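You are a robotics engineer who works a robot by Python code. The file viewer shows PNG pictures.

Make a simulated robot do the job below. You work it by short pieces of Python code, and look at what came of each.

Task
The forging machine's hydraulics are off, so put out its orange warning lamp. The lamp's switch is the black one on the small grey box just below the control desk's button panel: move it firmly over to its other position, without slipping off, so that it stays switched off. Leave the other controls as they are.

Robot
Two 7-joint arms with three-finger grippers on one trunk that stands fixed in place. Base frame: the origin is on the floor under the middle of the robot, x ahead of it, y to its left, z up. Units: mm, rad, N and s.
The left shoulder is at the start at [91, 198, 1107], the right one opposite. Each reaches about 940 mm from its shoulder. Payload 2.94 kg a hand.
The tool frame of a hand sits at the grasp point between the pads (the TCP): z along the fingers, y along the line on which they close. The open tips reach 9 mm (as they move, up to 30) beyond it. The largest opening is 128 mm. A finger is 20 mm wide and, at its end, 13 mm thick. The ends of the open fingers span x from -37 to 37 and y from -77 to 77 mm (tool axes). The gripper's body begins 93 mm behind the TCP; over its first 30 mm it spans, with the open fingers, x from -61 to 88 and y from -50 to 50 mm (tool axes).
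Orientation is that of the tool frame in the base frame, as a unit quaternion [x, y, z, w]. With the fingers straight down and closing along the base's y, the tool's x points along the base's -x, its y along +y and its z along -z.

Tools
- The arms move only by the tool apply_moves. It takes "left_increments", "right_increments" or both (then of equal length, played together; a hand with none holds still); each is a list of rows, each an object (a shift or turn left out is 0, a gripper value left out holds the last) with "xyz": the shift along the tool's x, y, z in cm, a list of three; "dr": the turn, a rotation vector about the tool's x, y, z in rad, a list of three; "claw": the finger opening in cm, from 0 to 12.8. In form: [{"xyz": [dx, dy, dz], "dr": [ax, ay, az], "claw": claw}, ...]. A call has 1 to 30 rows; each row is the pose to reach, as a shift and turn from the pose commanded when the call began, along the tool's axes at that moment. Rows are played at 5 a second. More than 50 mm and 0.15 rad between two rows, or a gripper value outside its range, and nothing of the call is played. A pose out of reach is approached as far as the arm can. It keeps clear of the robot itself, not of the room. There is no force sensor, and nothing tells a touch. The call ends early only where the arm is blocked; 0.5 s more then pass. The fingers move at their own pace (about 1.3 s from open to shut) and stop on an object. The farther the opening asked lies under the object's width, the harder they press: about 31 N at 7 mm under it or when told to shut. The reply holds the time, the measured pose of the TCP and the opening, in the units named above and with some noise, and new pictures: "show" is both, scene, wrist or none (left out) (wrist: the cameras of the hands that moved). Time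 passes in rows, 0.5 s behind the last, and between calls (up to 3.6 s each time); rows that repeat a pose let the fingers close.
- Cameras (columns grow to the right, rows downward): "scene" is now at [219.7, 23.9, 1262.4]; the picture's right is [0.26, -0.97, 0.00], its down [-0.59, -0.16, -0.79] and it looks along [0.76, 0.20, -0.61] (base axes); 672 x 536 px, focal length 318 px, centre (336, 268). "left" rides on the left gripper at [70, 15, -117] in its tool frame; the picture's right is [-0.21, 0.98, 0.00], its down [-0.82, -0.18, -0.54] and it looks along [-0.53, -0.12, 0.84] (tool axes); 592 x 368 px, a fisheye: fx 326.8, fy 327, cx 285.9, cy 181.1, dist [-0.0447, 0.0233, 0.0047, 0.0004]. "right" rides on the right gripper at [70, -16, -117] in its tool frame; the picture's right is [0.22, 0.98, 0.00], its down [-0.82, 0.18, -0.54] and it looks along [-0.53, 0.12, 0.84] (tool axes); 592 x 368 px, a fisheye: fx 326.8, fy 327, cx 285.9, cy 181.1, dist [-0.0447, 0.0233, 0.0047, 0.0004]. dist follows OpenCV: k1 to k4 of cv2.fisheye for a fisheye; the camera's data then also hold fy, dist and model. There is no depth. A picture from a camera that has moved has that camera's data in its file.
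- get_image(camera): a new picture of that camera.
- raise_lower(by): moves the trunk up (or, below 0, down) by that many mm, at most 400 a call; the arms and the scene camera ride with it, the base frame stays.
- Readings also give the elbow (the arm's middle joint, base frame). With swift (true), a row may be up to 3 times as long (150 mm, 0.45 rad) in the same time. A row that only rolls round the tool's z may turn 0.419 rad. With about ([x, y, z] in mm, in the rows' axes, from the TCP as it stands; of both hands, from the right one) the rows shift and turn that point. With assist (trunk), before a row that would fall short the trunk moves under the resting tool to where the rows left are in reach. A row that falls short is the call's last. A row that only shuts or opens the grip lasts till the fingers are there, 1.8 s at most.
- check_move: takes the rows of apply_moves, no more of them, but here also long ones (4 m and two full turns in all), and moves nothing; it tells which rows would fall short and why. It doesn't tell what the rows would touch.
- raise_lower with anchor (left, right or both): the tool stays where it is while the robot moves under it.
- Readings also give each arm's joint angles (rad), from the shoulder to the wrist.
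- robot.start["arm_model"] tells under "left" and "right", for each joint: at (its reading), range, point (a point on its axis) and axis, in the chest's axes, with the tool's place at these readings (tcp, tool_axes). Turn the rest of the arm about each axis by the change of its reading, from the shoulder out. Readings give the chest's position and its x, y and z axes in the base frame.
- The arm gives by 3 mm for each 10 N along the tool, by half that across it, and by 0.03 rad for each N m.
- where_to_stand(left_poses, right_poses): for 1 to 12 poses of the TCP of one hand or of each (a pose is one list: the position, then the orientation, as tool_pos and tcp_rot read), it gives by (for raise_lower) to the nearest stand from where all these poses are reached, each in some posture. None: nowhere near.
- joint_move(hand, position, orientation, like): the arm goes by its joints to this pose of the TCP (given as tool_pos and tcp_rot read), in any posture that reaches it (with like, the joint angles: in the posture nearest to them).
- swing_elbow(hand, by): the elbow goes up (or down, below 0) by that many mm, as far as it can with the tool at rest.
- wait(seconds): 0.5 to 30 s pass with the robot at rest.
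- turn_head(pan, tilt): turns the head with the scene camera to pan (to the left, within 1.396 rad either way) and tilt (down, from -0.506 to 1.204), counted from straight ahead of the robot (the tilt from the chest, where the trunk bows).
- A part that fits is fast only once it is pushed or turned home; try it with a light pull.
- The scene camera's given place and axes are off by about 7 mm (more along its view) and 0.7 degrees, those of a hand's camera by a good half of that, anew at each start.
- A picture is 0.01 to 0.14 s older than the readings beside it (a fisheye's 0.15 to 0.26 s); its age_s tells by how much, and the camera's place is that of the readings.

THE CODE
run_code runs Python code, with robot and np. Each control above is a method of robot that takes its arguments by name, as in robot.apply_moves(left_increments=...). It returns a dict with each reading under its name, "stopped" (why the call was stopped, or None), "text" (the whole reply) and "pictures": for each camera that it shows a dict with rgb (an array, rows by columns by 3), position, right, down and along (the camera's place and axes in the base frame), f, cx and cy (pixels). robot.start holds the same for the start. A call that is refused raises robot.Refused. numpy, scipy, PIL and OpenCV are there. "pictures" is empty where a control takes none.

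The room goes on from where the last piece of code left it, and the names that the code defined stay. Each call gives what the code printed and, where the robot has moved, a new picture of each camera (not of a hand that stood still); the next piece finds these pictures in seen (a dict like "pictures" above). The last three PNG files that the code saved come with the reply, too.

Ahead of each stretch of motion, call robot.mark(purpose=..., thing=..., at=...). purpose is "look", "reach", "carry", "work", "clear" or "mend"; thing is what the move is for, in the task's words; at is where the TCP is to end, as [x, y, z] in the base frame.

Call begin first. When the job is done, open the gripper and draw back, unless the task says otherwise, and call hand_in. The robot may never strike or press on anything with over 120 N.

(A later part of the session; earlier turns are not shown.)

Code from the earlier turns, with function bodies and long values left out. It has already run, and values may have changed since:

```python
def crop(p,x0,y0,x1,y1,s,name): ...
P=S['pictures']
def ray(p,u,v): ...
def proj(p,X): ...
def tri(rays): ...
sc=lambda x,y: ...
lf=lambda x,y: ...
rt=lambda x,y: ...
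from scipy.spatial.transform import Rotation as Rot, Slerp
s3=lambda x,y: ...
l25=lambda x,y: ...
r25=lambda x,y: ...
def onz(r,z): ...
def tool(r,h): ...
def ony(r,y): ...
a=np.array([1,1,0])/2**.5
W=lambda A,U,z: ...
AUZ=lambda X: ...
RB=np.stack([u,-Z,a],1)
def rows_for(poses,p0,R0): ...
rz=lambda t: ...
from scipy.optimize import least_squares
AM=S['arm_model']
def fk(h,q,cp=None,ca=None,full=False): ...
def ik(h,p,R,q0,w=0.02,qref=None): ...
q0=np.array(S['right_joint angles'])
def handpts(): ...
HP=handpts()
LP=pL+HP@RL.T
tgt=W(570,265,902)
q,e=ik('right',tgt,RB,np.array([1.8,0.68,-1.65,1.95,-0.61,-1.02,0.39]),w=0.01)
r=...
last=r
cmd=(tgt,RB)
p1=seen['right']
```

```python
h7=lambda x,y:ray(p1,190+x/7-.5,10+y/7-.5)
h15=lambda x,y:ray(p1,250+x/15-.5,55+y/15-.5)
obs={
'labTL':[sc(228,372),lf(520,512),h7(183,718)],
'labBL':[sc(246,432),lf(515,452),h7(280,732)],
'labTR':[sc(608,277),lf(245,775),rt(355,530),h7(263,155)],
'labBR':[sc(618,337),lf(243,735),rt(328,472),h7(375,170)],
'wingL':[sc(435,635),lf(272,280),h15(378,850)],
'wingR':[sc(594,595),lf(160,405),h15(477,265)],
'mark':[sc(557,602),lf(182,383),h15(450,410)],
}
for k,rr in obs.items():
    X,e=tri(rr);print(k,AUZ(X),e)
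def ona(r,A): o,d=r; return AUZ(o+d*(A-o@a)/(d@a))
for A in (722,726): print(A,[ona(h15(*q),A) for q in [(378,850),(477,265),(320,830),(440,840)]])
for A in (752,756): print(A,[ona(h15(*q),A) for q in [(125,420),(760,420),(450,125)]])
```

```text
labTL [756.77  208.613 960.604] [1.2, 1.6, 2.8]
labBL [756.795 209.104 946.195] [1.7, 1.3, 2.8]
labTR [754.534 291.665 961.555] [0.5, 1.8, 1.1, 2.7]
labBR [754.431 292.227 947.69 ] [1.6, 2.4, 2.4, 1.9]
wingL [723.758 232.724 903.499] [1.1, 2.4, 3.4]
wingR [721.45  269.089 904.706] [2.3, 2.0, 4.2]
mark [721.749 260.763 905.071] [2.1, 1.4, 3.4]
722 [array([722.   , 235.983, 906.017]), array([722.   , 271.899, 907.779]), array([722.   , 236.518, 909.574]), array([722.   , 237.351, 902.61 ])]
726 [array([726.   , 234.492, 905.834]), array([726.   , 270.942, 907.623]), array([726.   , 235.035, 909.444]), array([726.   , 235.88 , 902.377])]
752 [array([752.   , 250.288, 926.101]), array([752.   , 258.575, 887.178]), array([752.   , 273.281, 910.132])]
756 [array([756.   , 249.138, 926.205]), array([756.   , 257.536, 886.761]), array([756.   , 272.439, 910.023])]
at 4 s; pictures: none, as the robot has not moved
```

```python
def go(poses,**kw):
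    global cmd,last
    r=robot.apply_moves(right_increments=rows_for(poses,*cmd),**kw)
    last=r; cmd=(poses[-1][0],poses[-1][1])
    p,R=tool(r,'right')
    print('stopped',r['stopped'],'| t',r['t'],'AUZ',AUZ(p),'err',AUZ(p-cmd[0]),'rot err',Rot.from_matrix(cmd[1].T@R).as_rotvec(),'grip',r['right_grip_width'],'q',r['right_joint angles'],'chest',r['chest position'])
    return r
def line(p,R,n,c0=None,c1=None):
    pa,Ra=cmd; rv=Rot.from_matrix(Ra.T@R).as_rotvec(); out=[]
    for i in range(1,n+1):
        t=i/n; s=0.5*t+0.5*(3*t*t-2*t**3)
        out.append((pa+(p-pa)*s,Ra@Rot.from_rotvec(rv*s).as_matrix(),None if c1 is None else (c1 if c0 is None else c0+(c1-c0)*t)))
    return out
tgt=W(678,252,905)
robot.mark(purpose='reach',thing="the lamp's black switch",at=tgt.round(1).tolist())
r=go(line(tgt,RB,7,11.0,2.8))
```

```text
stopped None | t 6.3 AUZ [678.893 252.932 905.7  ] err [0.893 0.932 0.7  ] rot err [0.002 0.    0.002] grip 28.3 q [1.803, 0.454, -1.52, 1.573, -0.572, -0.822, 0.356] chest [69.0, 0.2, 1119.6]
at 6 s; pictures: scene, right
```

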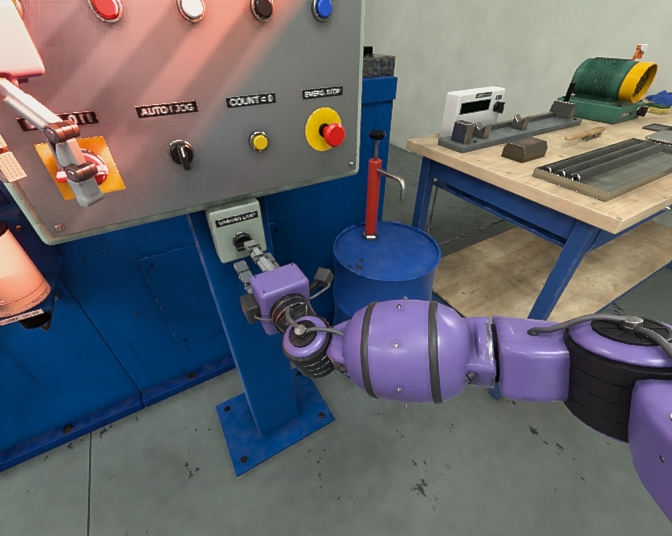

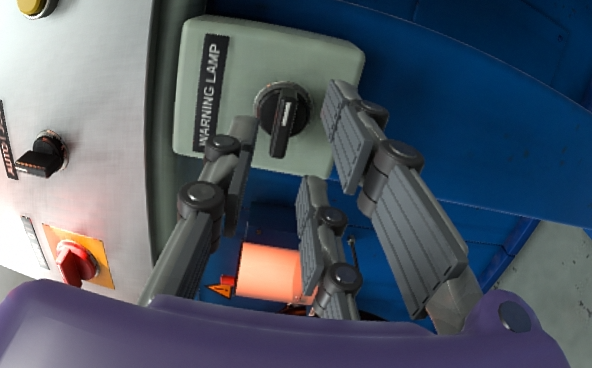

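```python
p2=robot.get_image(camera='right')['pictures']['right']; s2=seen['scene']
l2=robot.get_image(camera='left')['pictures']['left']
crop(p2,190,20,420,300,4,'a.png')
crop(l2,170,180,350,330,6,'b.png')
crop(s2,205,205,315,315,9,'c.png')
print({k:v for k,v in p2.items() if k!='rgb'})
```

```text
{'position': array([624.9, 169.2, 920.6]), 'right': array([ 0.151, -0.147, -0.978]), 'down': array([-0.964,  0.198, -0.179]), 'along': array([ 0.22 ,  0.969, -0.112]), 'f': 326.8, 'cx': 285.9, 'cy': 181.1, 'fy': 327.0, 'dist': array([-0.045,  0.023,  0.005,  0.   ]), 'model': 'fisheye', 'age_s': 0.205}
at 6 s; pictures: a.png, b.png, c.png
```

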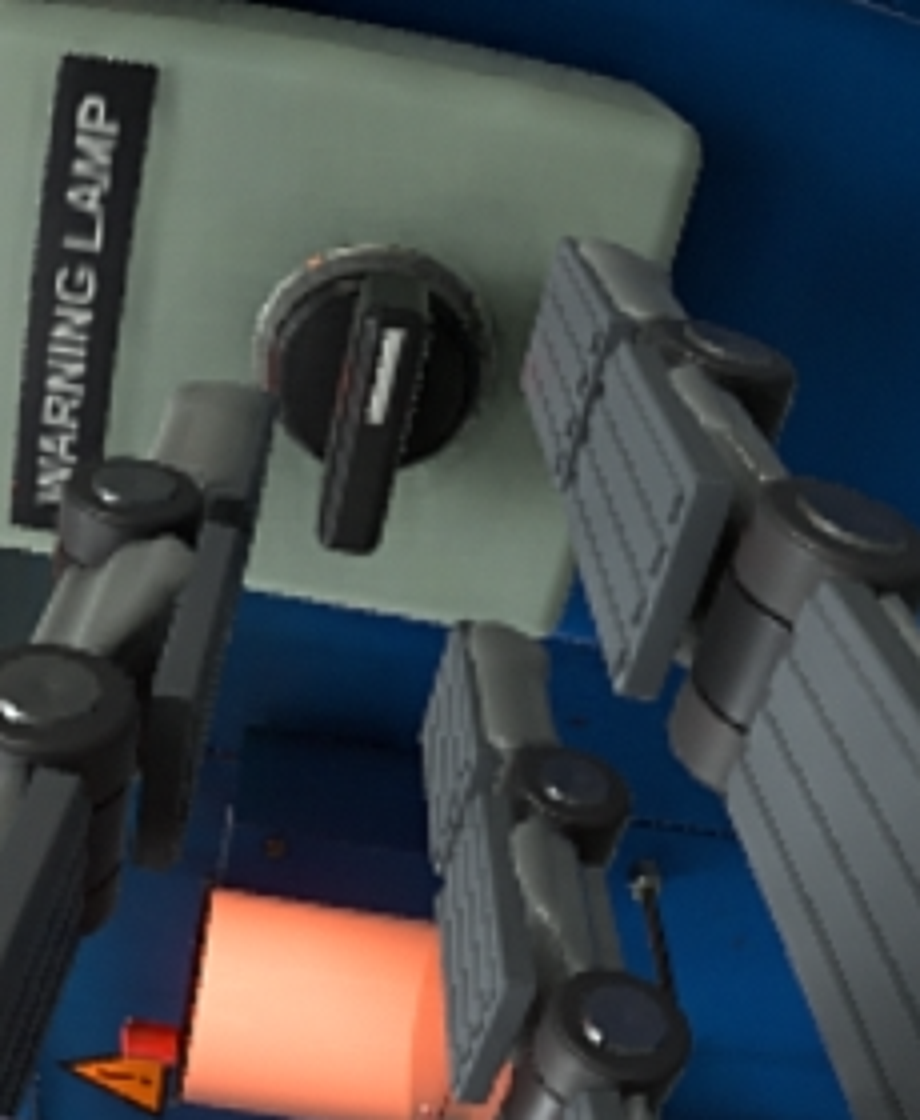

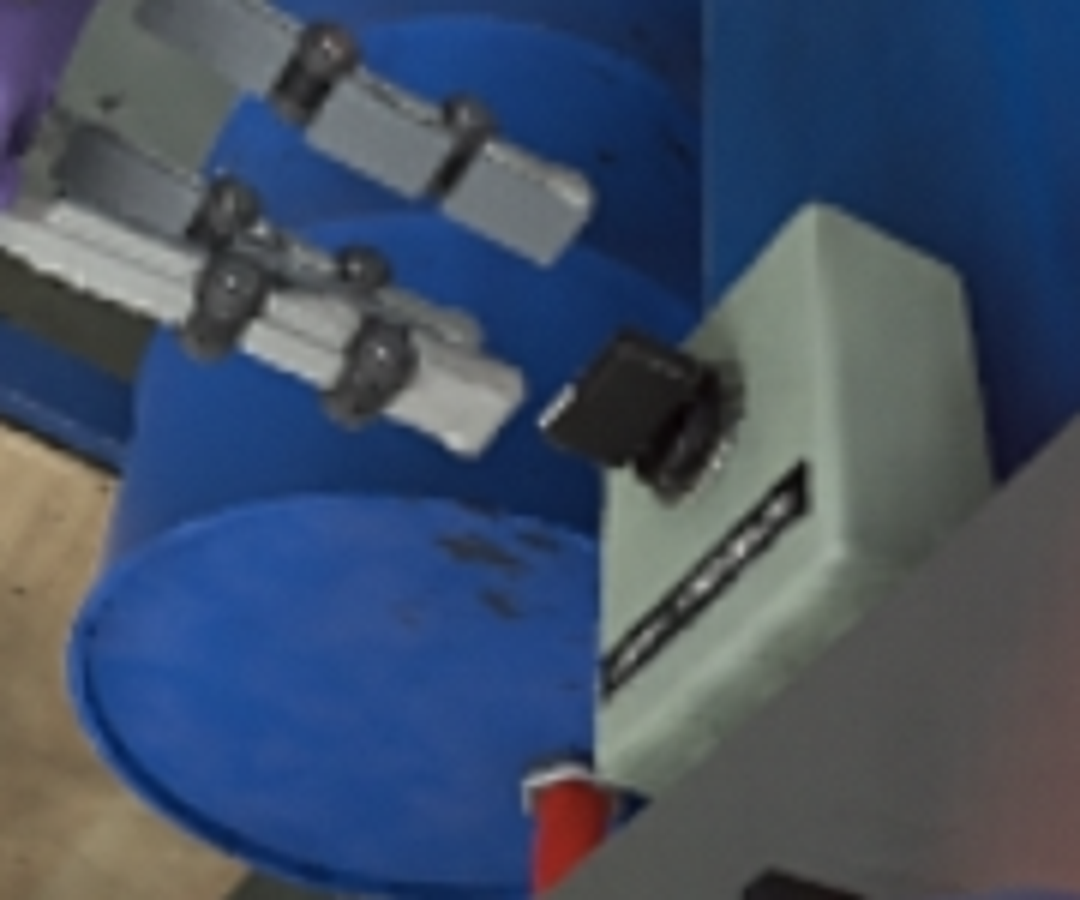

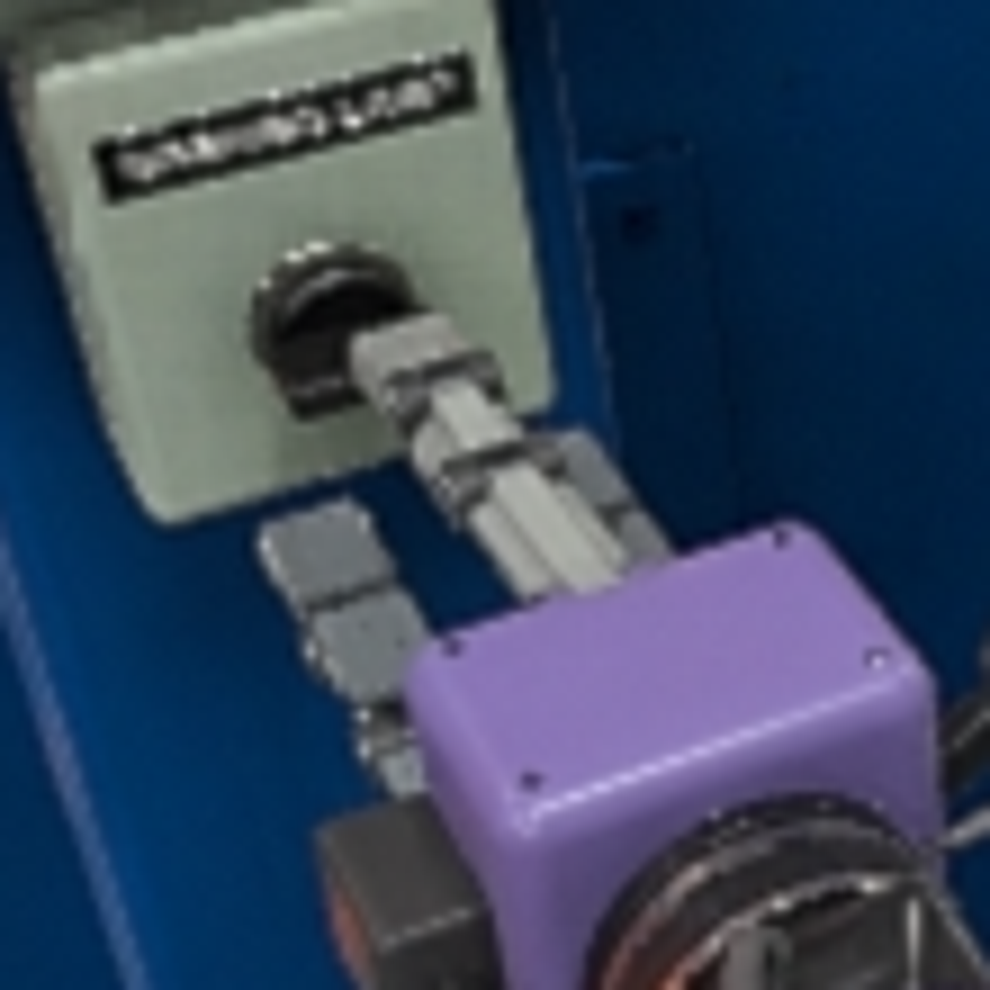

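```python
h4=lambda x,y:ray(p2,190+x/4-.5,20+y/4-.5)
l6=lambda x,y:ray(l2,170+x/6-.5,180+y/6-.5)
s9=lambda x,y:ray(s2,205+x/9-.5,205+y/9-.5)
pt,Rt=W(678,252,905),RB
TF=lambda X:Rt.T@(X-pt)
def ony(r,y):
    o,d=r;o=Rt.T@(o-pt);d=Rt.T@d; return o+d*(y-o[1])/d[1]
def onx(r,x):
    o,d=r;o=Rt.T@(o-pt);d=Rt.T@d; return o+d*(x-o[0])/d[0]
print('cam in tool',TF(p2['position']))
for q,x in [((568,238),37),((523,372),17),((460,622),-17),((420,722),-37),((275,398),10)]:
    print(q,'y-plane',ony(h4(*q),14.15 if x!=10 else -14.15),'x-plane',onx(h4(*q),x))
print('far finger inner corner',[ (TF(X),e) for X,e in [tri([h4(460,622),l6(545,268),s9(352,502)]),tri([l6(545,268),s9(352,502)]),tri([h4(460,622),l6(545,268)])]])
print('far finger outer corner',[ (TF(X),e) for X,e in [tri([h4(420,722),l6(590,212),s9(268,522)]),tri([l6(590,212),s9(268,522)]),tri([h4(420,722),l6(590,212)])]])
print('left cam on pad plane',ony(l6(545,268),14.15),ony(l6(590,212),14.15),'scene',ony(s9(352,502),14.15),ony(s9(268,522),14.15))
for k,rr in {'wingL':[h15(378,850),h4(347,553)],'wingR':[h15(477,265),h4(394,312)],'markR':[h15(472,288),h4(393,328)],'markL':[h15(427,528),h4(376,422)],'labTR':[h7(263,155),h4(64,55)],'labBR':[h7(375,170),h4(158,65)],'labTL':[h7(183,718),h4(12,523)]}.items():
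    X,e=tri(rr);print(k,AUZ(X),TF(X),e)
for k,rr in {'wingL':[h4(347,553),l6(622,330)],'wingR':[h4(394,312),l6(541,423)],'wing base R':[h4(365,275),l6(620,468)],'labTL':[h4(12,523),l6(808,510)]}.items():
    X,e=tri(rr);print('with left',k,AUZ(X),TF(X),e)
crop(p2,245,70,325,170,10,'a.png')
crop(l2,245,220,305,275,16,'b.png')
```

```text
cam in tool [  70.229  -15.6   -116.487]
(568, 238) y-plane [35.281 14.15  38.154] x-plane [37.    12.686 30.545]
(523, 372) y-plane [15.03  14.15  43.283] x-plane [17.    13.088 37.582]
(460, 622) y-plane [-20.806  14.15   37.872] x-plane [-17.     12.906  31.417]
(420, 722) y-plane [-44.76   14.15   46.459] x-plane [-37.     12.142  35.462]
(275, 398) y-plane [ 151.032  -14.15  -312.853] x-plane [ 10.    -16.681  29.879]
far finger inner corner [(array([-16.165,  14.766,  25.625]), [3.5, 2.0, 1.7]), (array([-16.479,  17.024,  25.564]), [0.3, 0.3]), (array([-16.299,  13.88 ,  26.158]), [2.7, 2.7])]
far finger outer corner [(array([-34.889,  14.537,  26.982]), [4.8, 3.7, 1.5]), (array([-35.479,  17.318,  26.591]), [1.5, 1.5]), (array([-35.454,  13.675,  27.573]), [4.2, 4.2])]
left cam on pad plane [-19.059  14.15   24.314] [-39.405  14.15   24.585] scene [-16.955  14.15   21.872] [-34.925  14.15   23.859]
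wingL [719.905 236.565 907.059] [-15.435  -2.059  41.905] [1.0, 1.0]
wingR [719.991 272.101 908.492] [20.101 -3.492 41.991] [0.7, 0.7]
markR [710.848 272.974 908.837] [20.974 -3.837 32.848] [0.7, 0.7]
markL [720.528 256.291 907.732] [ 4.291 -2.732 42.528] [0.4, 0.4]
labTR [753.508 292.975 963.199] [ 40.975 -58.199  75.508] [0.8, 0.8]
labBR [738.726 295.577 946.757] [ 43.577 -41.757  60.726] [0.6, 0.6]
labTL [753.506 212.114 962.324] [-39.886 -57.324  75.506] [0.3, 0.3]
with left wingL [723.37  231.886 905.568] [-20.114  -0.568  45.37 ] [3.1, 3.1]
with left wingR [722.115 268.665 906.548] [16.665 -1.548 44.115] [3.3, 3.3]
with left wing base R [743.721 267.035 910.781] [15.035 -5.781 65.721] [2.7, 2.7]
with left labTL [756.875 209.007 962.193] [-42.993 -57.193  78.875] [1.6, 1.6]
at 6 s; pictures: a.png, b.png
```

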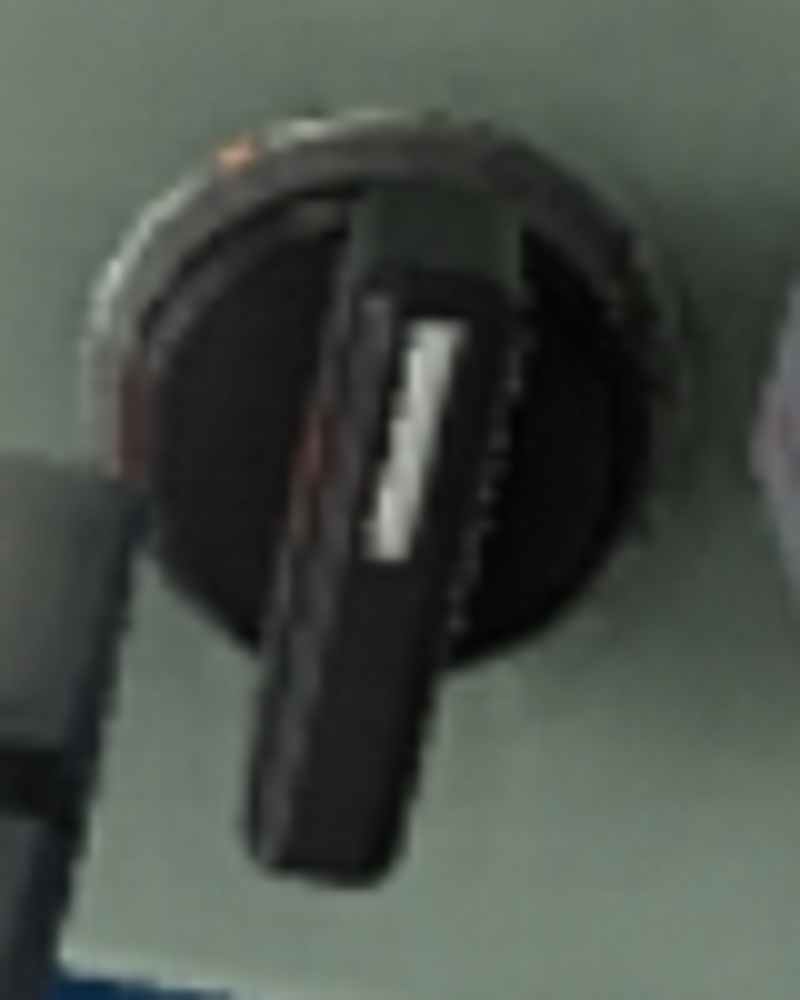

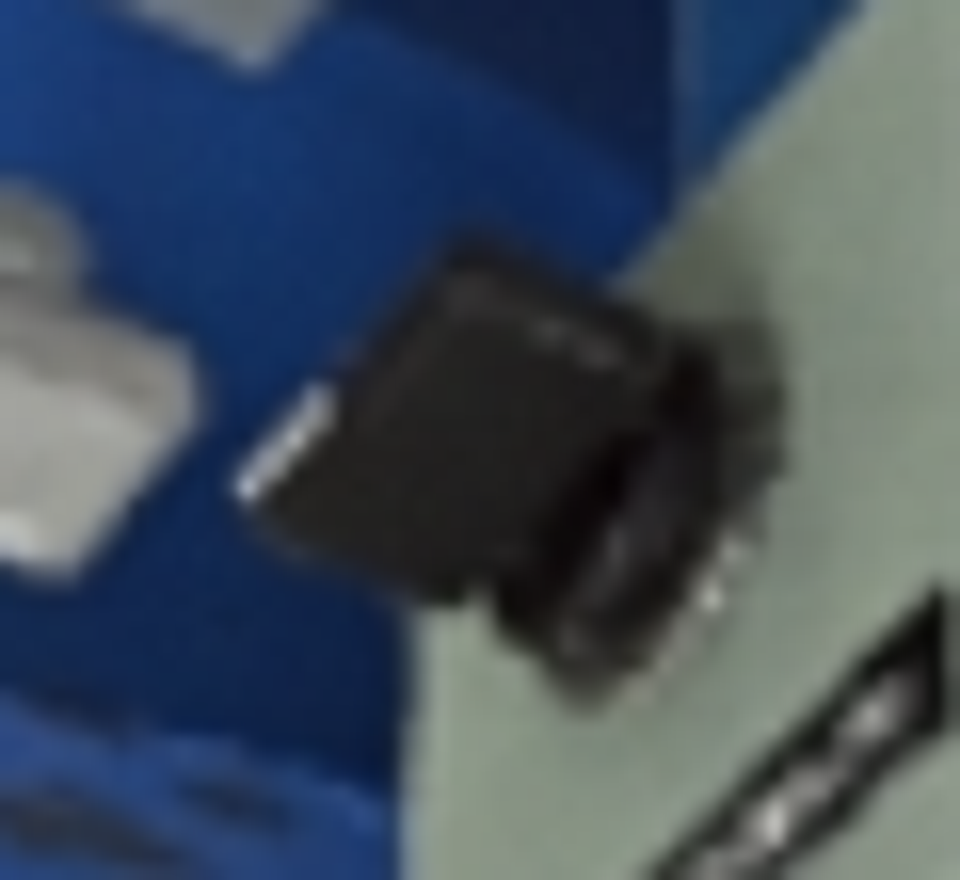

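```python
def px(o,s): return lambda x,y:np.array([o[0]+x/s-.5,o[1]+y/s-.5])
PX={'sc':(P['scene'],'s',px((190,180),9)),'s9':(s2,'s',px((205,205),9)),'lf':(P['left'],'l',px((240,200),8)),'l6':(l2,'l',px((170,180),6)),'l16':(l2,'l',px((245,220),16)),
'rt':(P['right'],'r',px((420,190),8)),'h7':(p1,'r',px((190,10),7)),'h15':(p1,'r',px((250,55),15)),'h4':(p2,'r',px((190,20),4)),'h10':(p2,'r',px((245,70),10))}
g=14.15; ptm=W(678.4,252.4,905.3)
def pts3(v):
    Af,U,Zc,At,zt,hl,lu,lz0,lz1=v[:9]
    F=lambda x,y:ptm+RB@np.array([x,y,zt])
    return {'labTL':W(Af,U-lu,lz1),'labBL':W(Af,U-lu,lz0),'labTR':W(Af,U+lu,lz1),'labBR':W(Af,U+lu,lz0),
     'wL':W(At,U-hl,Zc),'wR':W(At,U+hl,Zc),'mR':W(At,U+v[9],Zc),'mL':W(At,U+v[10],Zc),
     'no':F(36.5,g),'ni':F(17.5,g),'fi':F(-17.5,g),'fo':F(-36.5,g),'tr':F(9.5,-g)}
O=[('labTL','sc',228,372),('labTL','lf',520,512),('labTL','h7',183,718),('labTL','h4',12,523),('labTL','s9',92,147),
('labBL','sc',246,432),('labBL','lf',515,452),('labBL','h7',280,732),('labBL','s9',110,207),
('labTR','sc',608,277),('labTR','lf',245,775),('labTR','rt',355,530),('labTR','h7',263,155),('labTR','h4',64,55),
('labBR','sc',618,337),('labBR','lf',243,735),('labBR','rt',328,472),('labBR','h7',375,170),('labBR','h4',158,65),
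('wL','sc',435,638),('wL','l16',465,240),('wL','h15',378,850),('wL','h10',330,880),
('wR','sc',594,597),('wR','l16',238,500),('wR','h15',477,262),('wR','h10',440,290),
('mR','l16',243,492),('mR','h10',440,320),('mR','h15',472,288),('mL','l16',330,385),('mL','h10',387,560),('mL','h15',427,528),
('no','h4',566,238),('ni','h4',523,372),('fi','h4',458,622),('fo','h4',420,722),('tr','h4',277,398),
('fi','l6',545,268),('fo','l6',593,212),('fi','s9',352,502),('fo','s9',266,524)]
def adj(p,d):
    B=np.stack([p['right'],p['down'],p['along']],1); B2=B@Rot.from_rotvec(d[3:]).as_matrix()
    q=dict(p); q['position']=p['position']+B@d[:3]; q['right'],q['down'],q['along']=B2.T; return q
def res(v):
    X=pts3(v); D={'s':v[11:17],'l':v[17:23],'r':v[23:29]}; out=[]
    for k,c,x,y in O:
        p,cam,f=PX[c]; out+=list((proj(adj(p,D[cam]),X[k])[0]-f(x,y))/(1.5 if (cam=='r' and k in('no','ni','fi','fo','tr')) else 0.8))
    for cam,(s,t) in {'s':(5,.008),'l':(3,.005),'r':(3,.005)}.items(): out+=list(D[cam][:3]/s)+list(D[cam][3:]/t)
    out.append((v[4]-29)/1.5)
    return np.array(out)
v0=np.r_[755,252,905,721,28,18,41,947,962,16,2,np.zeros(18)]
sol=least_squares(res,v0,x_scale='jac'); v=sol.x
sd=np.sqrt(np.diag(np.linalg.inv(sol.jac.T@sol.jac)))
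for n,x,s in zip('Aface U Z Atip ztip halflen lu lz0 lz1 mR mL'.split(),v,sd): print(n,round(x,1),round(s,1))
print(v[11:].reshape(3,6)); print('rms',np.sqrt(np.mean(sol.fun**2)))
DD={'s':v[11:17],'l':v[17:23],'r':v[23:29]}
def rayc(c,x,y): p,cam,f=PX[c]; return ray(adj(p,DD[cam]),*f(x,y))
def onzz(r,z): o,d=r; return AUZ(o+d*(z-o[2])/d[2])
print('wing base',[onzz(rayc('l16',*q),v[2]+4.5) for q in [(455,605),(665,340),(530,510)]])
print('thickness',[ona(rayc('h10',*q),v[3]+3) for q in [(255,780),(415,780),(335,320),(520,340)]])
print('bezel',[ona(rayc('h10',*q),v[0]-1) for q in [(82,400),(690,400),(390,110)]])
```

```text
Aface 758.8 1.1
U 249.8 0.4
Z 906.0 0.4
Atip 726.1 1.1
ztip 29.1 0.9
halflen 18.6 0.3
lu 42.1 0.3
lz0 948.6 0.6
lz1 963.3 0.6
mR 17.4 0.4
mL 2.6 0.5
[[-0.887 -1.915 -0.493  0.003 -0.002  0.002]
 [ 1.013  3.076  2.706 -0.002  0.003 -0.   ]
 [ 2.648  0.429 -3.235 -0.009 -0.007  0.003]]
rms 0.6993524824861822
wing base [array([746.962, 266.024, 910.478]), array([744.898, 227.448, 910.478]), array([746.154, 251.731, 910.478])]
thickness [array([729.134, 235.541, 910.647]), array([729.134, 237.482, 901.446]), array([729.134, 264.618, 911.613]), array([729.134, 265.577, 901.422])]
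bezel [array([757.776, 245.931, 925.564]), array([757.776, 254.068, 886.902]), array([757.776, 269.245, 909.906])]
at 6 s; pictures: none, as the robot has not moved
```

```python
tgt=W(709,237.3,905.7)
robot.mark(purpose='reach',thing="the lamp's black switch",at=tgt.round(1).tolist())
r=go(line(tgt,RB,5,2.4,1.7))
p3=robot.get_image(camera='right')['pictures']['right']; l3=robot.get_image(camera='left')['pictures']['left']; s3p=robot.get_image(camera='scene')['pictures']['scene']
crop(p3,220,40,380,240,5,'a.png')
crop(l3,215,195,315,295,10,'b.png')
crop(s3p,210,210,290,290,12,'c.png')
```

```text
stopped None | t 7.5 AUZ [709.935 236.881 905.8  ] err [ 0.935 -0.419  0.1  ] rot err [ 0.002 -0.    -0.001] grip 16.9 q [1.833, 0.367, -1.518, 1.449, -0.56, -0.789, 0.368] chest [68.3, -0.3, 1120.7]
at 8 s; pictures: scene, right, a.png, b.png, c.png
```

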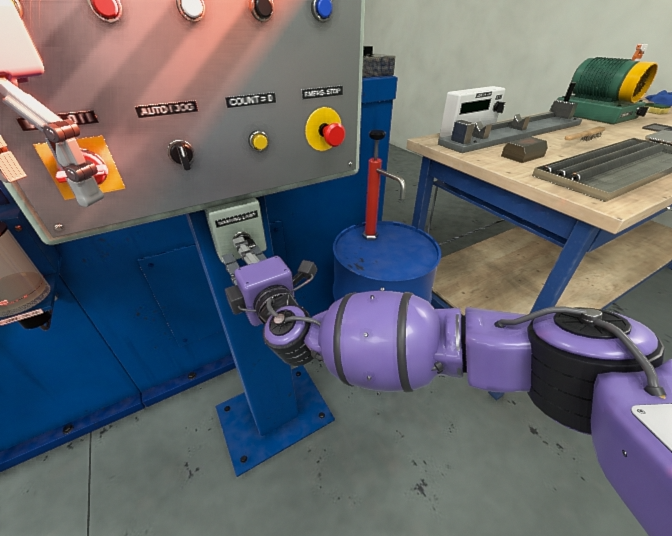

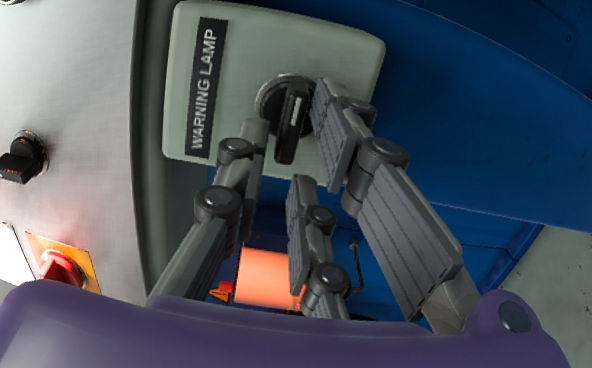

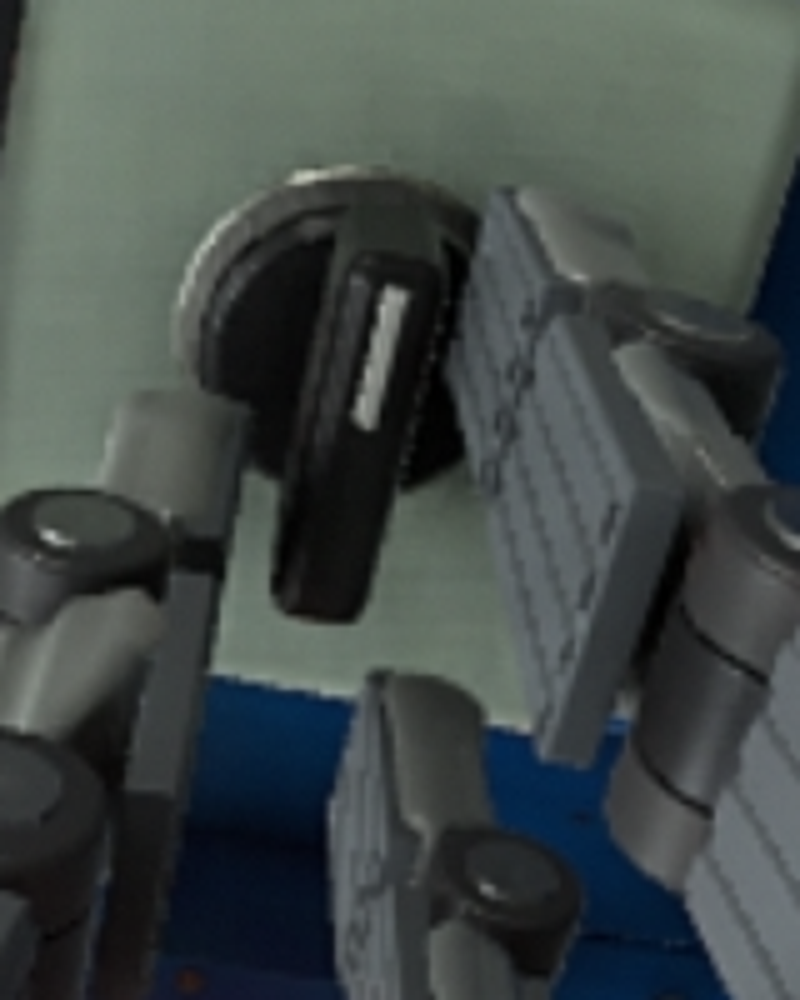

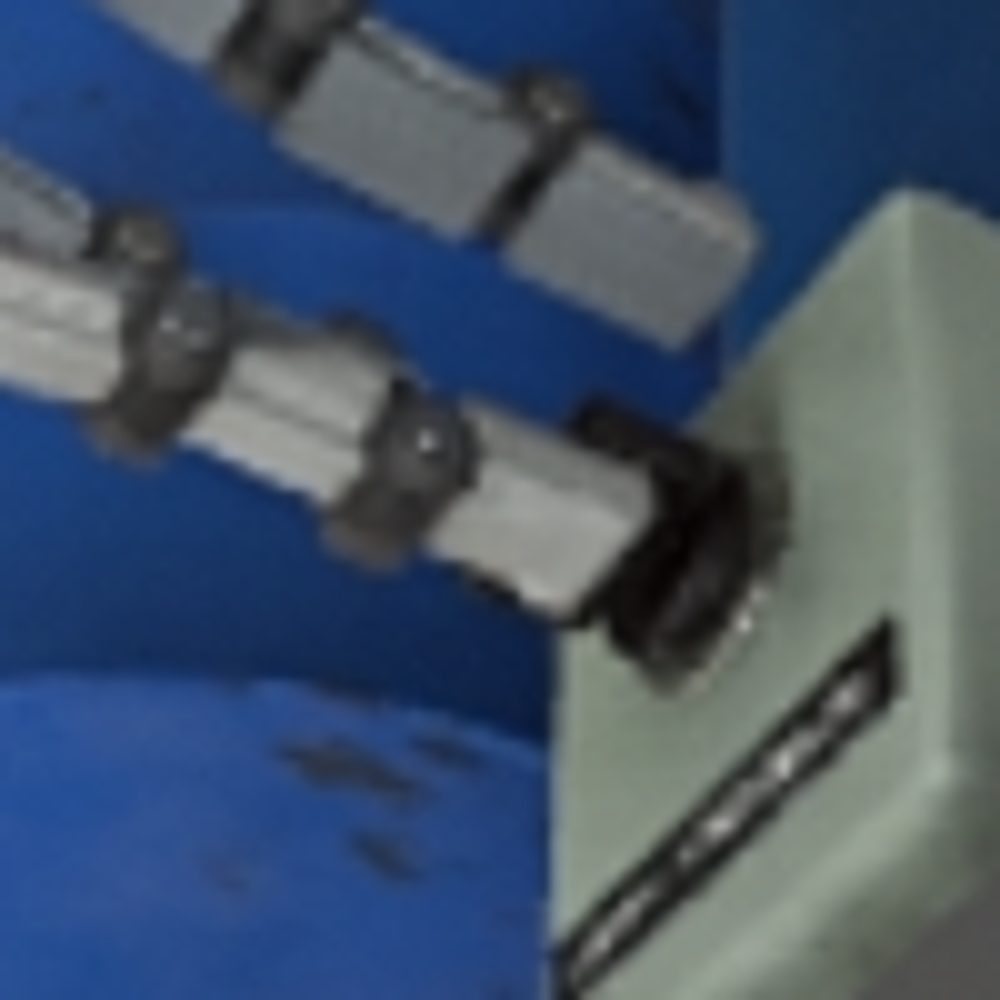

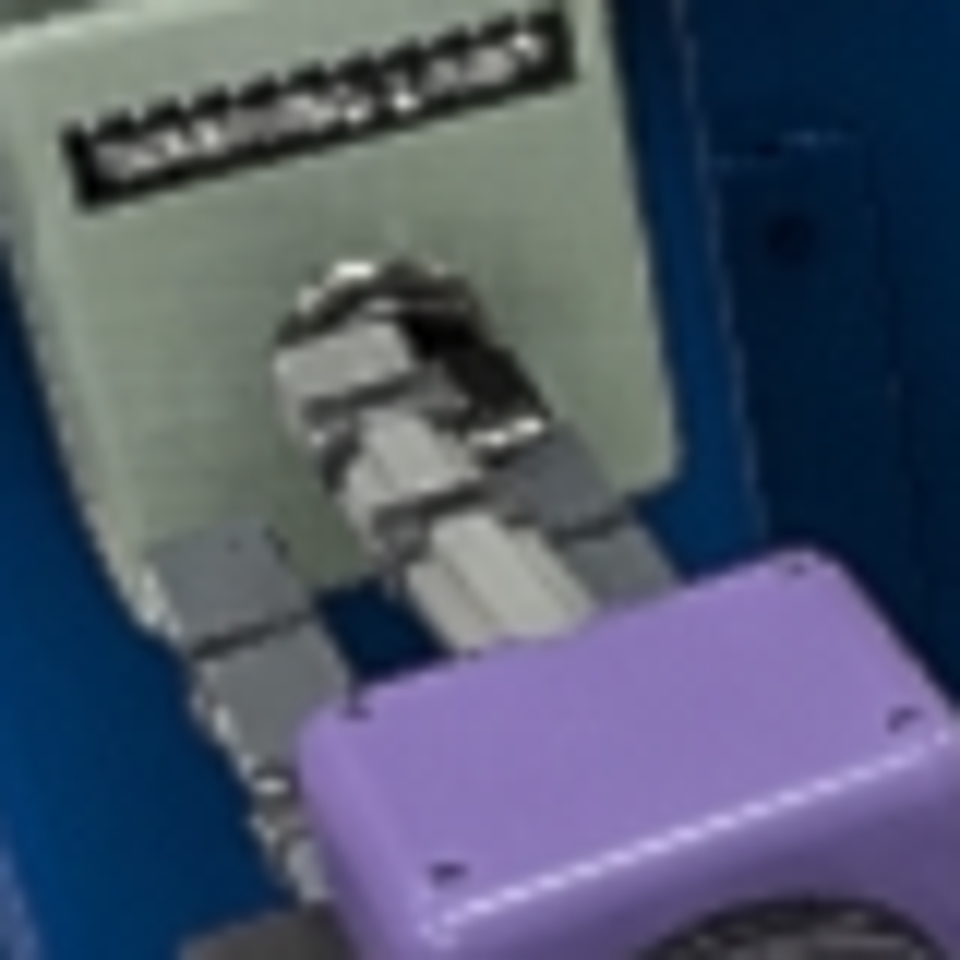

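```python
PX.update({'h5':(p3,'r',px((220,40),5)),'l10':(l3,'l',px((215,195),10)),'s12':(s3p,'s',px((210,210),12)),'h1':(p3,'r',px((0,0),1))})
pts3_old=pts3; g2=8.5; ptm2=W(709.5,237.1,905.7)
def pts3(v):
    X=pts3_old(v); F=lambda x,y:ptm2+RB@np.array([x,y,v[4]-0.5])
    X.update({'no2':F(36.5,g2),'ni2':F(17.5,g2),'fi2':F(-17.5,g2),'fo2':F(-36.5,g2),'tr2':F(9.5,-g2)}); return X
O+=[('wL','h5',318,620),('wR','h5',400,262),('mR','h5',398,288),('mL','h5',365,430),('no2','h5',495,190),('ni2','h5',448,365),('fi2','h5',370,675),('fo2','h5',330,800),('tr2','h5',250,403),
('fi2','l10',678,352),('fo2','l10',757,248),('fi2','s12',270,518),('fo2','s12',150,550),('labTL','s12',58,128),('labBL','s12',82,213),('labBR','s12',578,78)]
def res(v):
    X=pts3(v); D={'s':v[11:17],'l':v[17:23],'r':v[23:29]}; out=[]
    for k,c,x,y in O:
        p,cam,f=PX[c]; out+=list((proj(adj(p,D[cam]),X[k])[0]-f(x,y))/(1.5 if (cam=='r' and k[:2] in('no','ni','fi','fo','tr')) else 0.8))
    for cam,(s,t) in {'s':(5,.008),'l':(3,.005),'r':(3,.005)}.items(): out+=list(D[cam][:3]/s)+list(D[cam][3:]/t)
    out.append((v[4]-29)/1.5)
    return np.array(out)
sol=least_squares(res,v,x_scale='jac',loss='soft_l1'); v=sol.x
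for n,x in zip('Aface U Z Atip ztip halflen'.split(),v): print(n,round(x,1))
print(v[11:].reshape(3,6)); print('rms',np.sqrt(np.mean(sol.fun**2)))
for o,e in zip(O,sol.fun[:2*len(O)].reshape(-1,2)):
    if np.abs(e).max()>1.3: print(o,e)
DD={'s':v[11:17],'l':v[17:23],'r':v[23:29]}
print('wing base',[onzz(rayc('l16',*q),v[2]+4.5) for q in [(455,605),(665,340),(530,510)]])
print('thickness',[ona(rayc('h5',*q),v[3]+3) for q in [(278,560),(375,560),(335,280),(445,300)]])
def arc(C,p,R,angs,claws):
    return [(C+(R@rz(t)@R.T)@(p-C),R@rz(t),c) for t,c in zip(angs,claws)]
C=W(711,250.5,906); pg=W(711,237,906)
print(robot.check_move(right_increments=rows_for(arc(C,pg,RB,np.linspace(0,-1.65,12),[None]*12),*cmd))['text'])
```

```text
Aface 760.2
U 249.1
Z 905.4
Atip 727.5
ztip 29.0
halflen 18.7
[[-0.993 -1.902 -0.598  0.003 -0.003  0.002]
 [ 1.9    2.787  1.012 -0.002  0.005 -0.   ]
 [ 3.01   1.108 -3.237 -0.008 -0.007  0.003]]
rms 0.7991131224114201
('labTL', 'h4', 12, 523) [ 0.561 -1.397]
('labTR', 'h4', 64, 55) [ 0.431 -1.456]
('labBR', 'lf', 243, 735) [ 0.153 -2.857]
('wL', 'h15', 378, 850) [-1.877  0.876]
('wL', 'h10', 330, 880) [-1.525 -0.56 ]
('wR', 'h15', 477, 262) [0.302 1.541]
('mR', 'h15', 472, 288) [0.174 1.856]
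('no', 'h4', 566, 238) [-1.569 -1.096]
('fi', 'h4', 458, 622) [-0.923 -1.433]
('tr', 'h4', 277, 398) [ 0.207 -1.329]
('fo', 'l6', 593, 212) [-2.2    0.879]
('ni2', 'h5', 448, 365) [0.266 1.319]
('fo2', 'h5', 330, 800) [0.384 1.621]
('tr2', 'h5', 250, 403) [1.662 1.465]
('fi2', 'l10', 678, 352) [ 1.782 -0.782]
wing base [array([748.62 , 265.704, 909.852]), array([746.535, 226.953, 909.852]), array([747.804, 251.347, 909.852])]
thickness [array([730.454, 234.912, 910.034]), array([730.454, 236.928, 900.79 ]), array([730.454, 264.157, 910.668]), array([730.454, 264.451, 900.549])]
every row is in reach
at 8 s; pictures: scene
```

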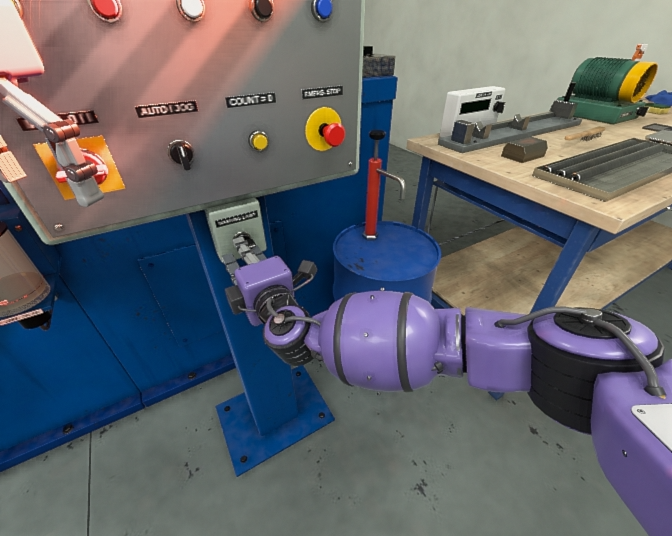

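```python
C=W(712,249.7,905.6); pg=W(712,236.4,905.6)
endp=arc(C,pg,RB,[-1.64],[None])[0][0]
robot.mark(purpose='work',thing="the lamp's black switch",at=endp.round(1).tolist())
poses=[((cmd[0]+pg)/2,RB,1.2),(pg,RB,0.9),(pg,RB,0.9)]+arc(C,pg,RB,[-0.05,-0.14,-0.25,-0.36,-0.45],[0.9]*5)
r=go(poses)
p4=robot.get_image(camera='right')['pictures']['right']; l4=robot.get_image(camera='left')['pictures']['left']
crop(p4,220,40,380,240,5,'a.png')
crop(l4,215,195,315,295,10,'b.png')
```

```text
stopped None | t 9.6 AUZ [711.844 238.366 899.9  ] err [-0.156  0.642  0.085] rot err [-0.003  0.004  0.003] grip 10.0 q [1.937, 0.353, -1.676, 1.429, -0.539, -0.855, 0.08] chest [69.2, -0.4, 1120.8]
at 10 s; pictures: scene, right, a.png, b.png
```

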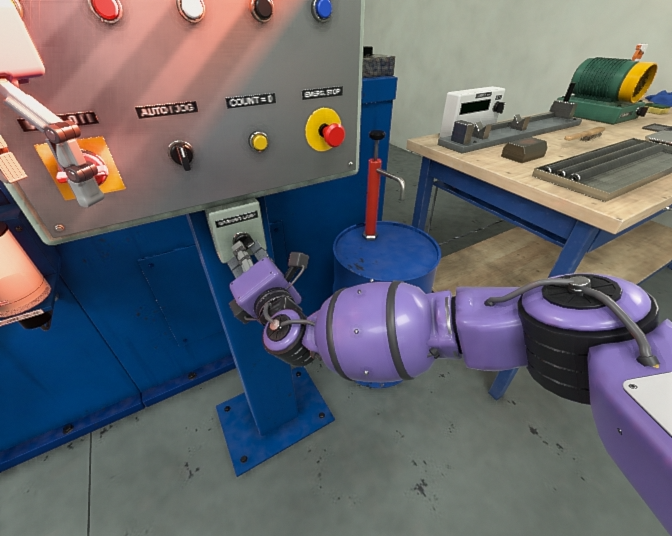

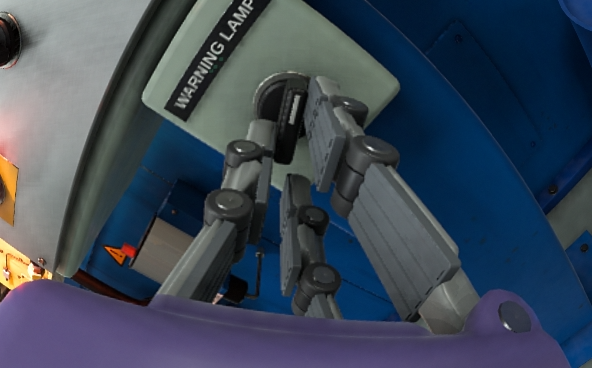

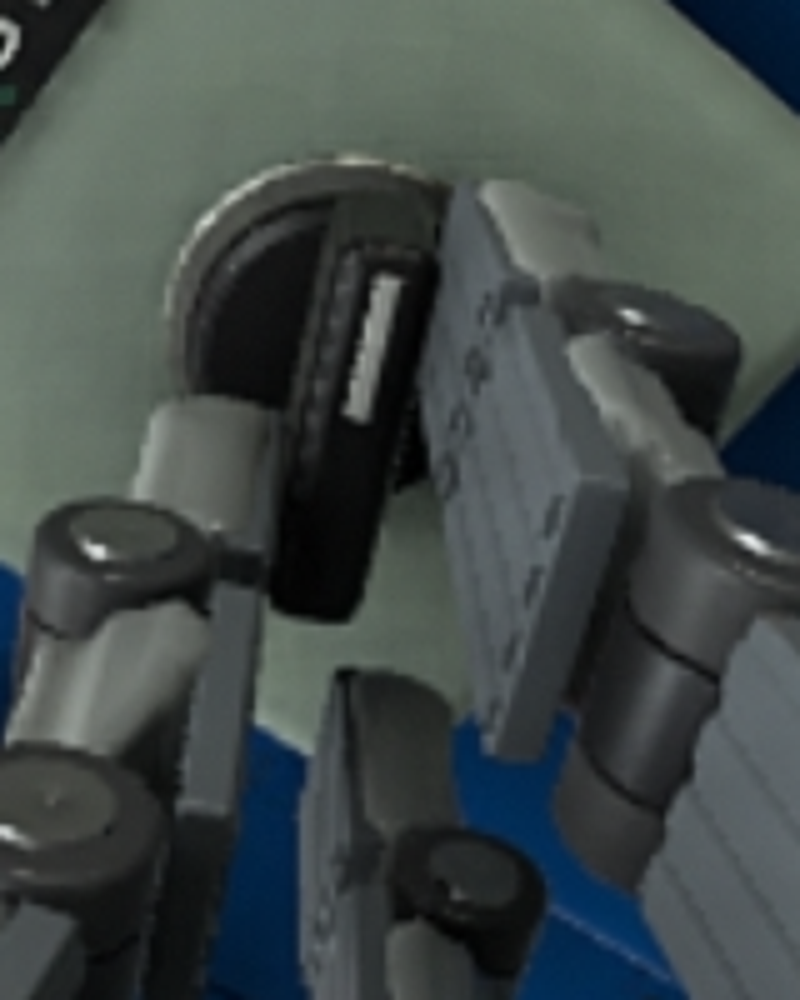

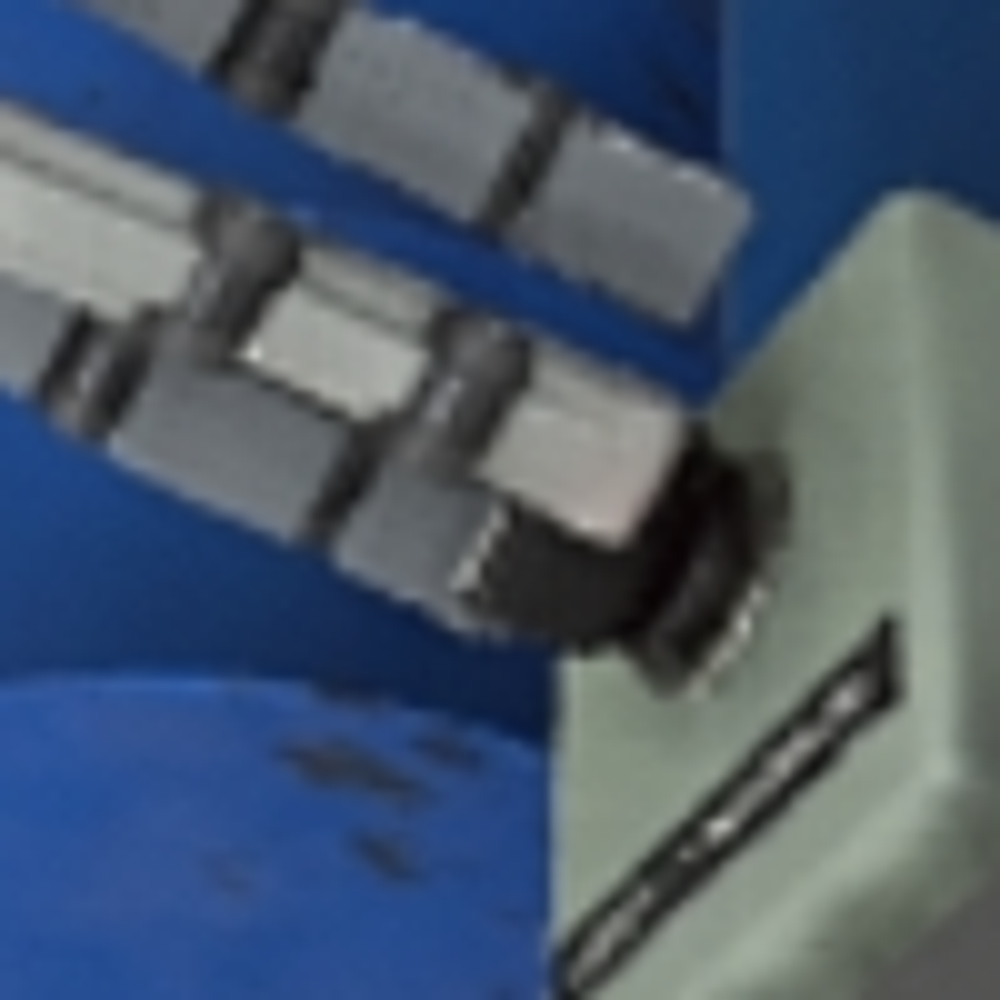

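```python
endp=arc(C,pg,RB,[-1.59],[None])[0][0]
robot.mark(purpose='work',thing="the lamp's black switch",at=endp.round(1).tolist())
angs=[-0.54,-0.67,-0.80,-0.93,-1.06,-1.19,-1.32,-1.44,-1.53,-1.59]
r=go(arc(C,pg,RB,angs,[0.9]*len(angs)))
p5=robot.get_image(camera='right')['pictures']['right']; l5=robot.get_image(camera='left')['pictures']['left']
crop(p5,200,0,400,240,4,'a.png')
crop(l5,215,195,315,295,10,'b.png')
```

```text
stopped None | t 11.9 AUZ [711.774 249.892 893.4  ] err [-0.226 -0.064  1.098] rot err [0.001 0.001 0.   ] grip 11.0 q [2.211, 0.272, -2.084, 1.41, -0.447, -0.998, -0.649] chest [68.8, -0.7, 1119.3]
at 12 s; pictures: scene, right, a.png, b.png
```

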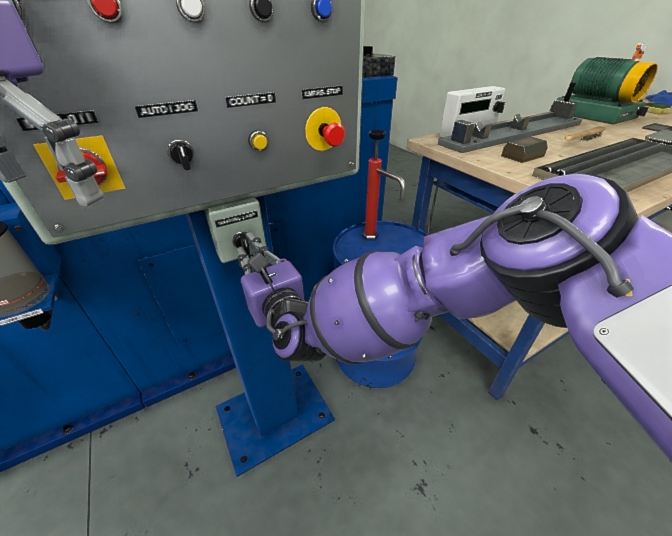

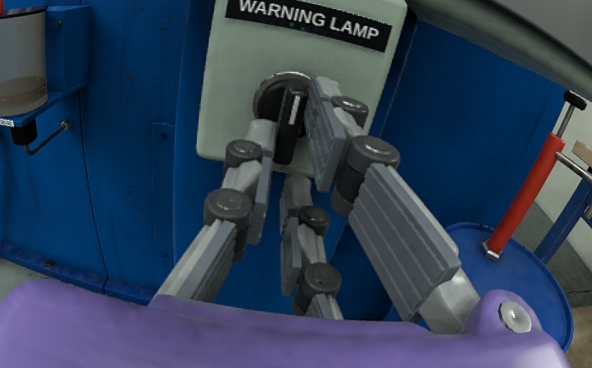

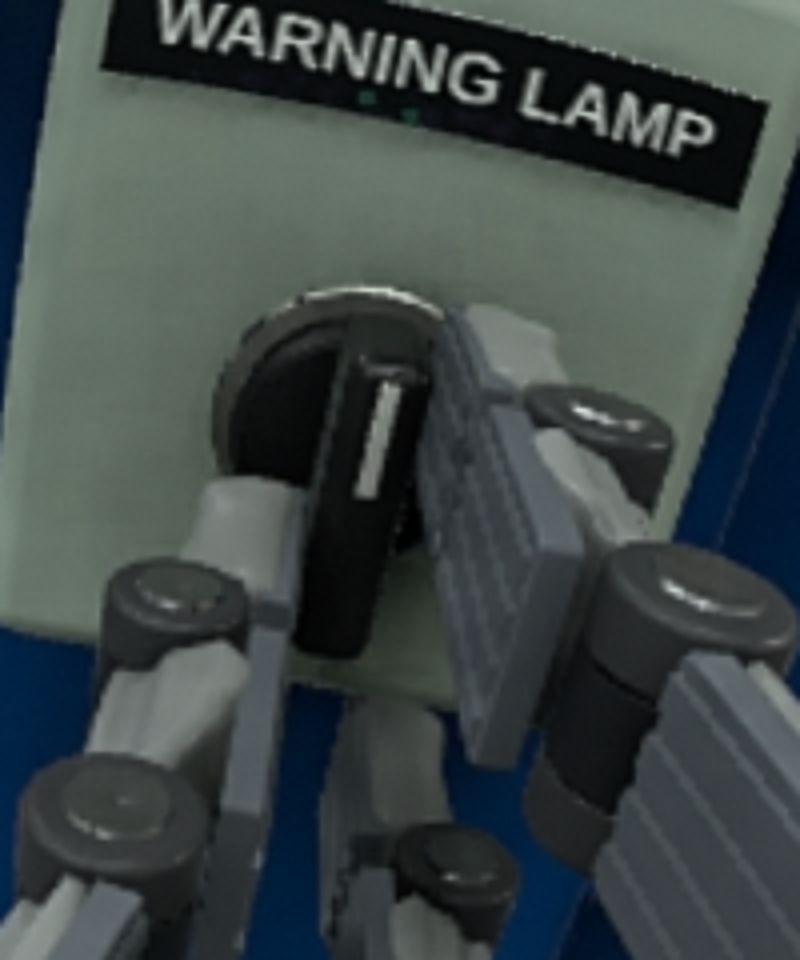

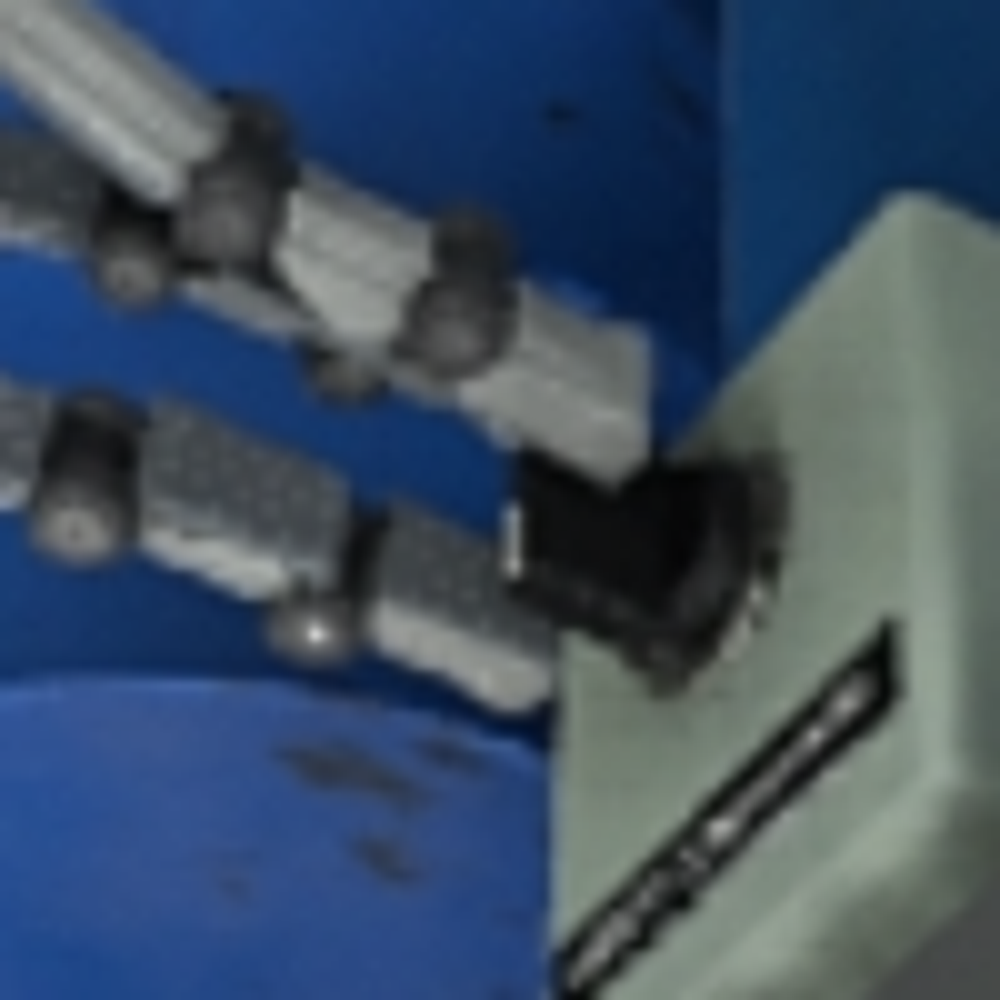

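```python
pe,Re=cmd
tgt=pe-a*130
robot.mark(purpose='clear',thing="the lamp's black switch",at=tgt.round(1).tolist())
poses=[(pe,Re,2.2),(pe,Re,3.0),(pe-a*3,Re,3.5)]+[(pe-a*d,Re,c) for d,c in [(12,4.5),(28,6),(50,8),(75,10),(100,12),(120,12.8),(130,12.8)]]
r=go(poses)
p6=robot.get_image(camera='right')['pictures']['right']; s6=robot.get_image(camera='scene')['pictures']['scene']
crop(p6,190,0,360,160,6,'a.png')
crop(s6,0,0,380,340,3,'b.png')
```

```text
stopped None | t 14.5 AUZ [581.595 250.245 891.3  ] err [-0.405  0.29  -1.002] rot err [-0.005  0.004 -0.001] grip 128.0 q [2.218, 0.454, -2.149, 1.892, -0.496, -1.314, -0.752] chest [68.9, 0.6, 1122.3]
at 14 s; pictures: scene, right, a.png, b.png
```

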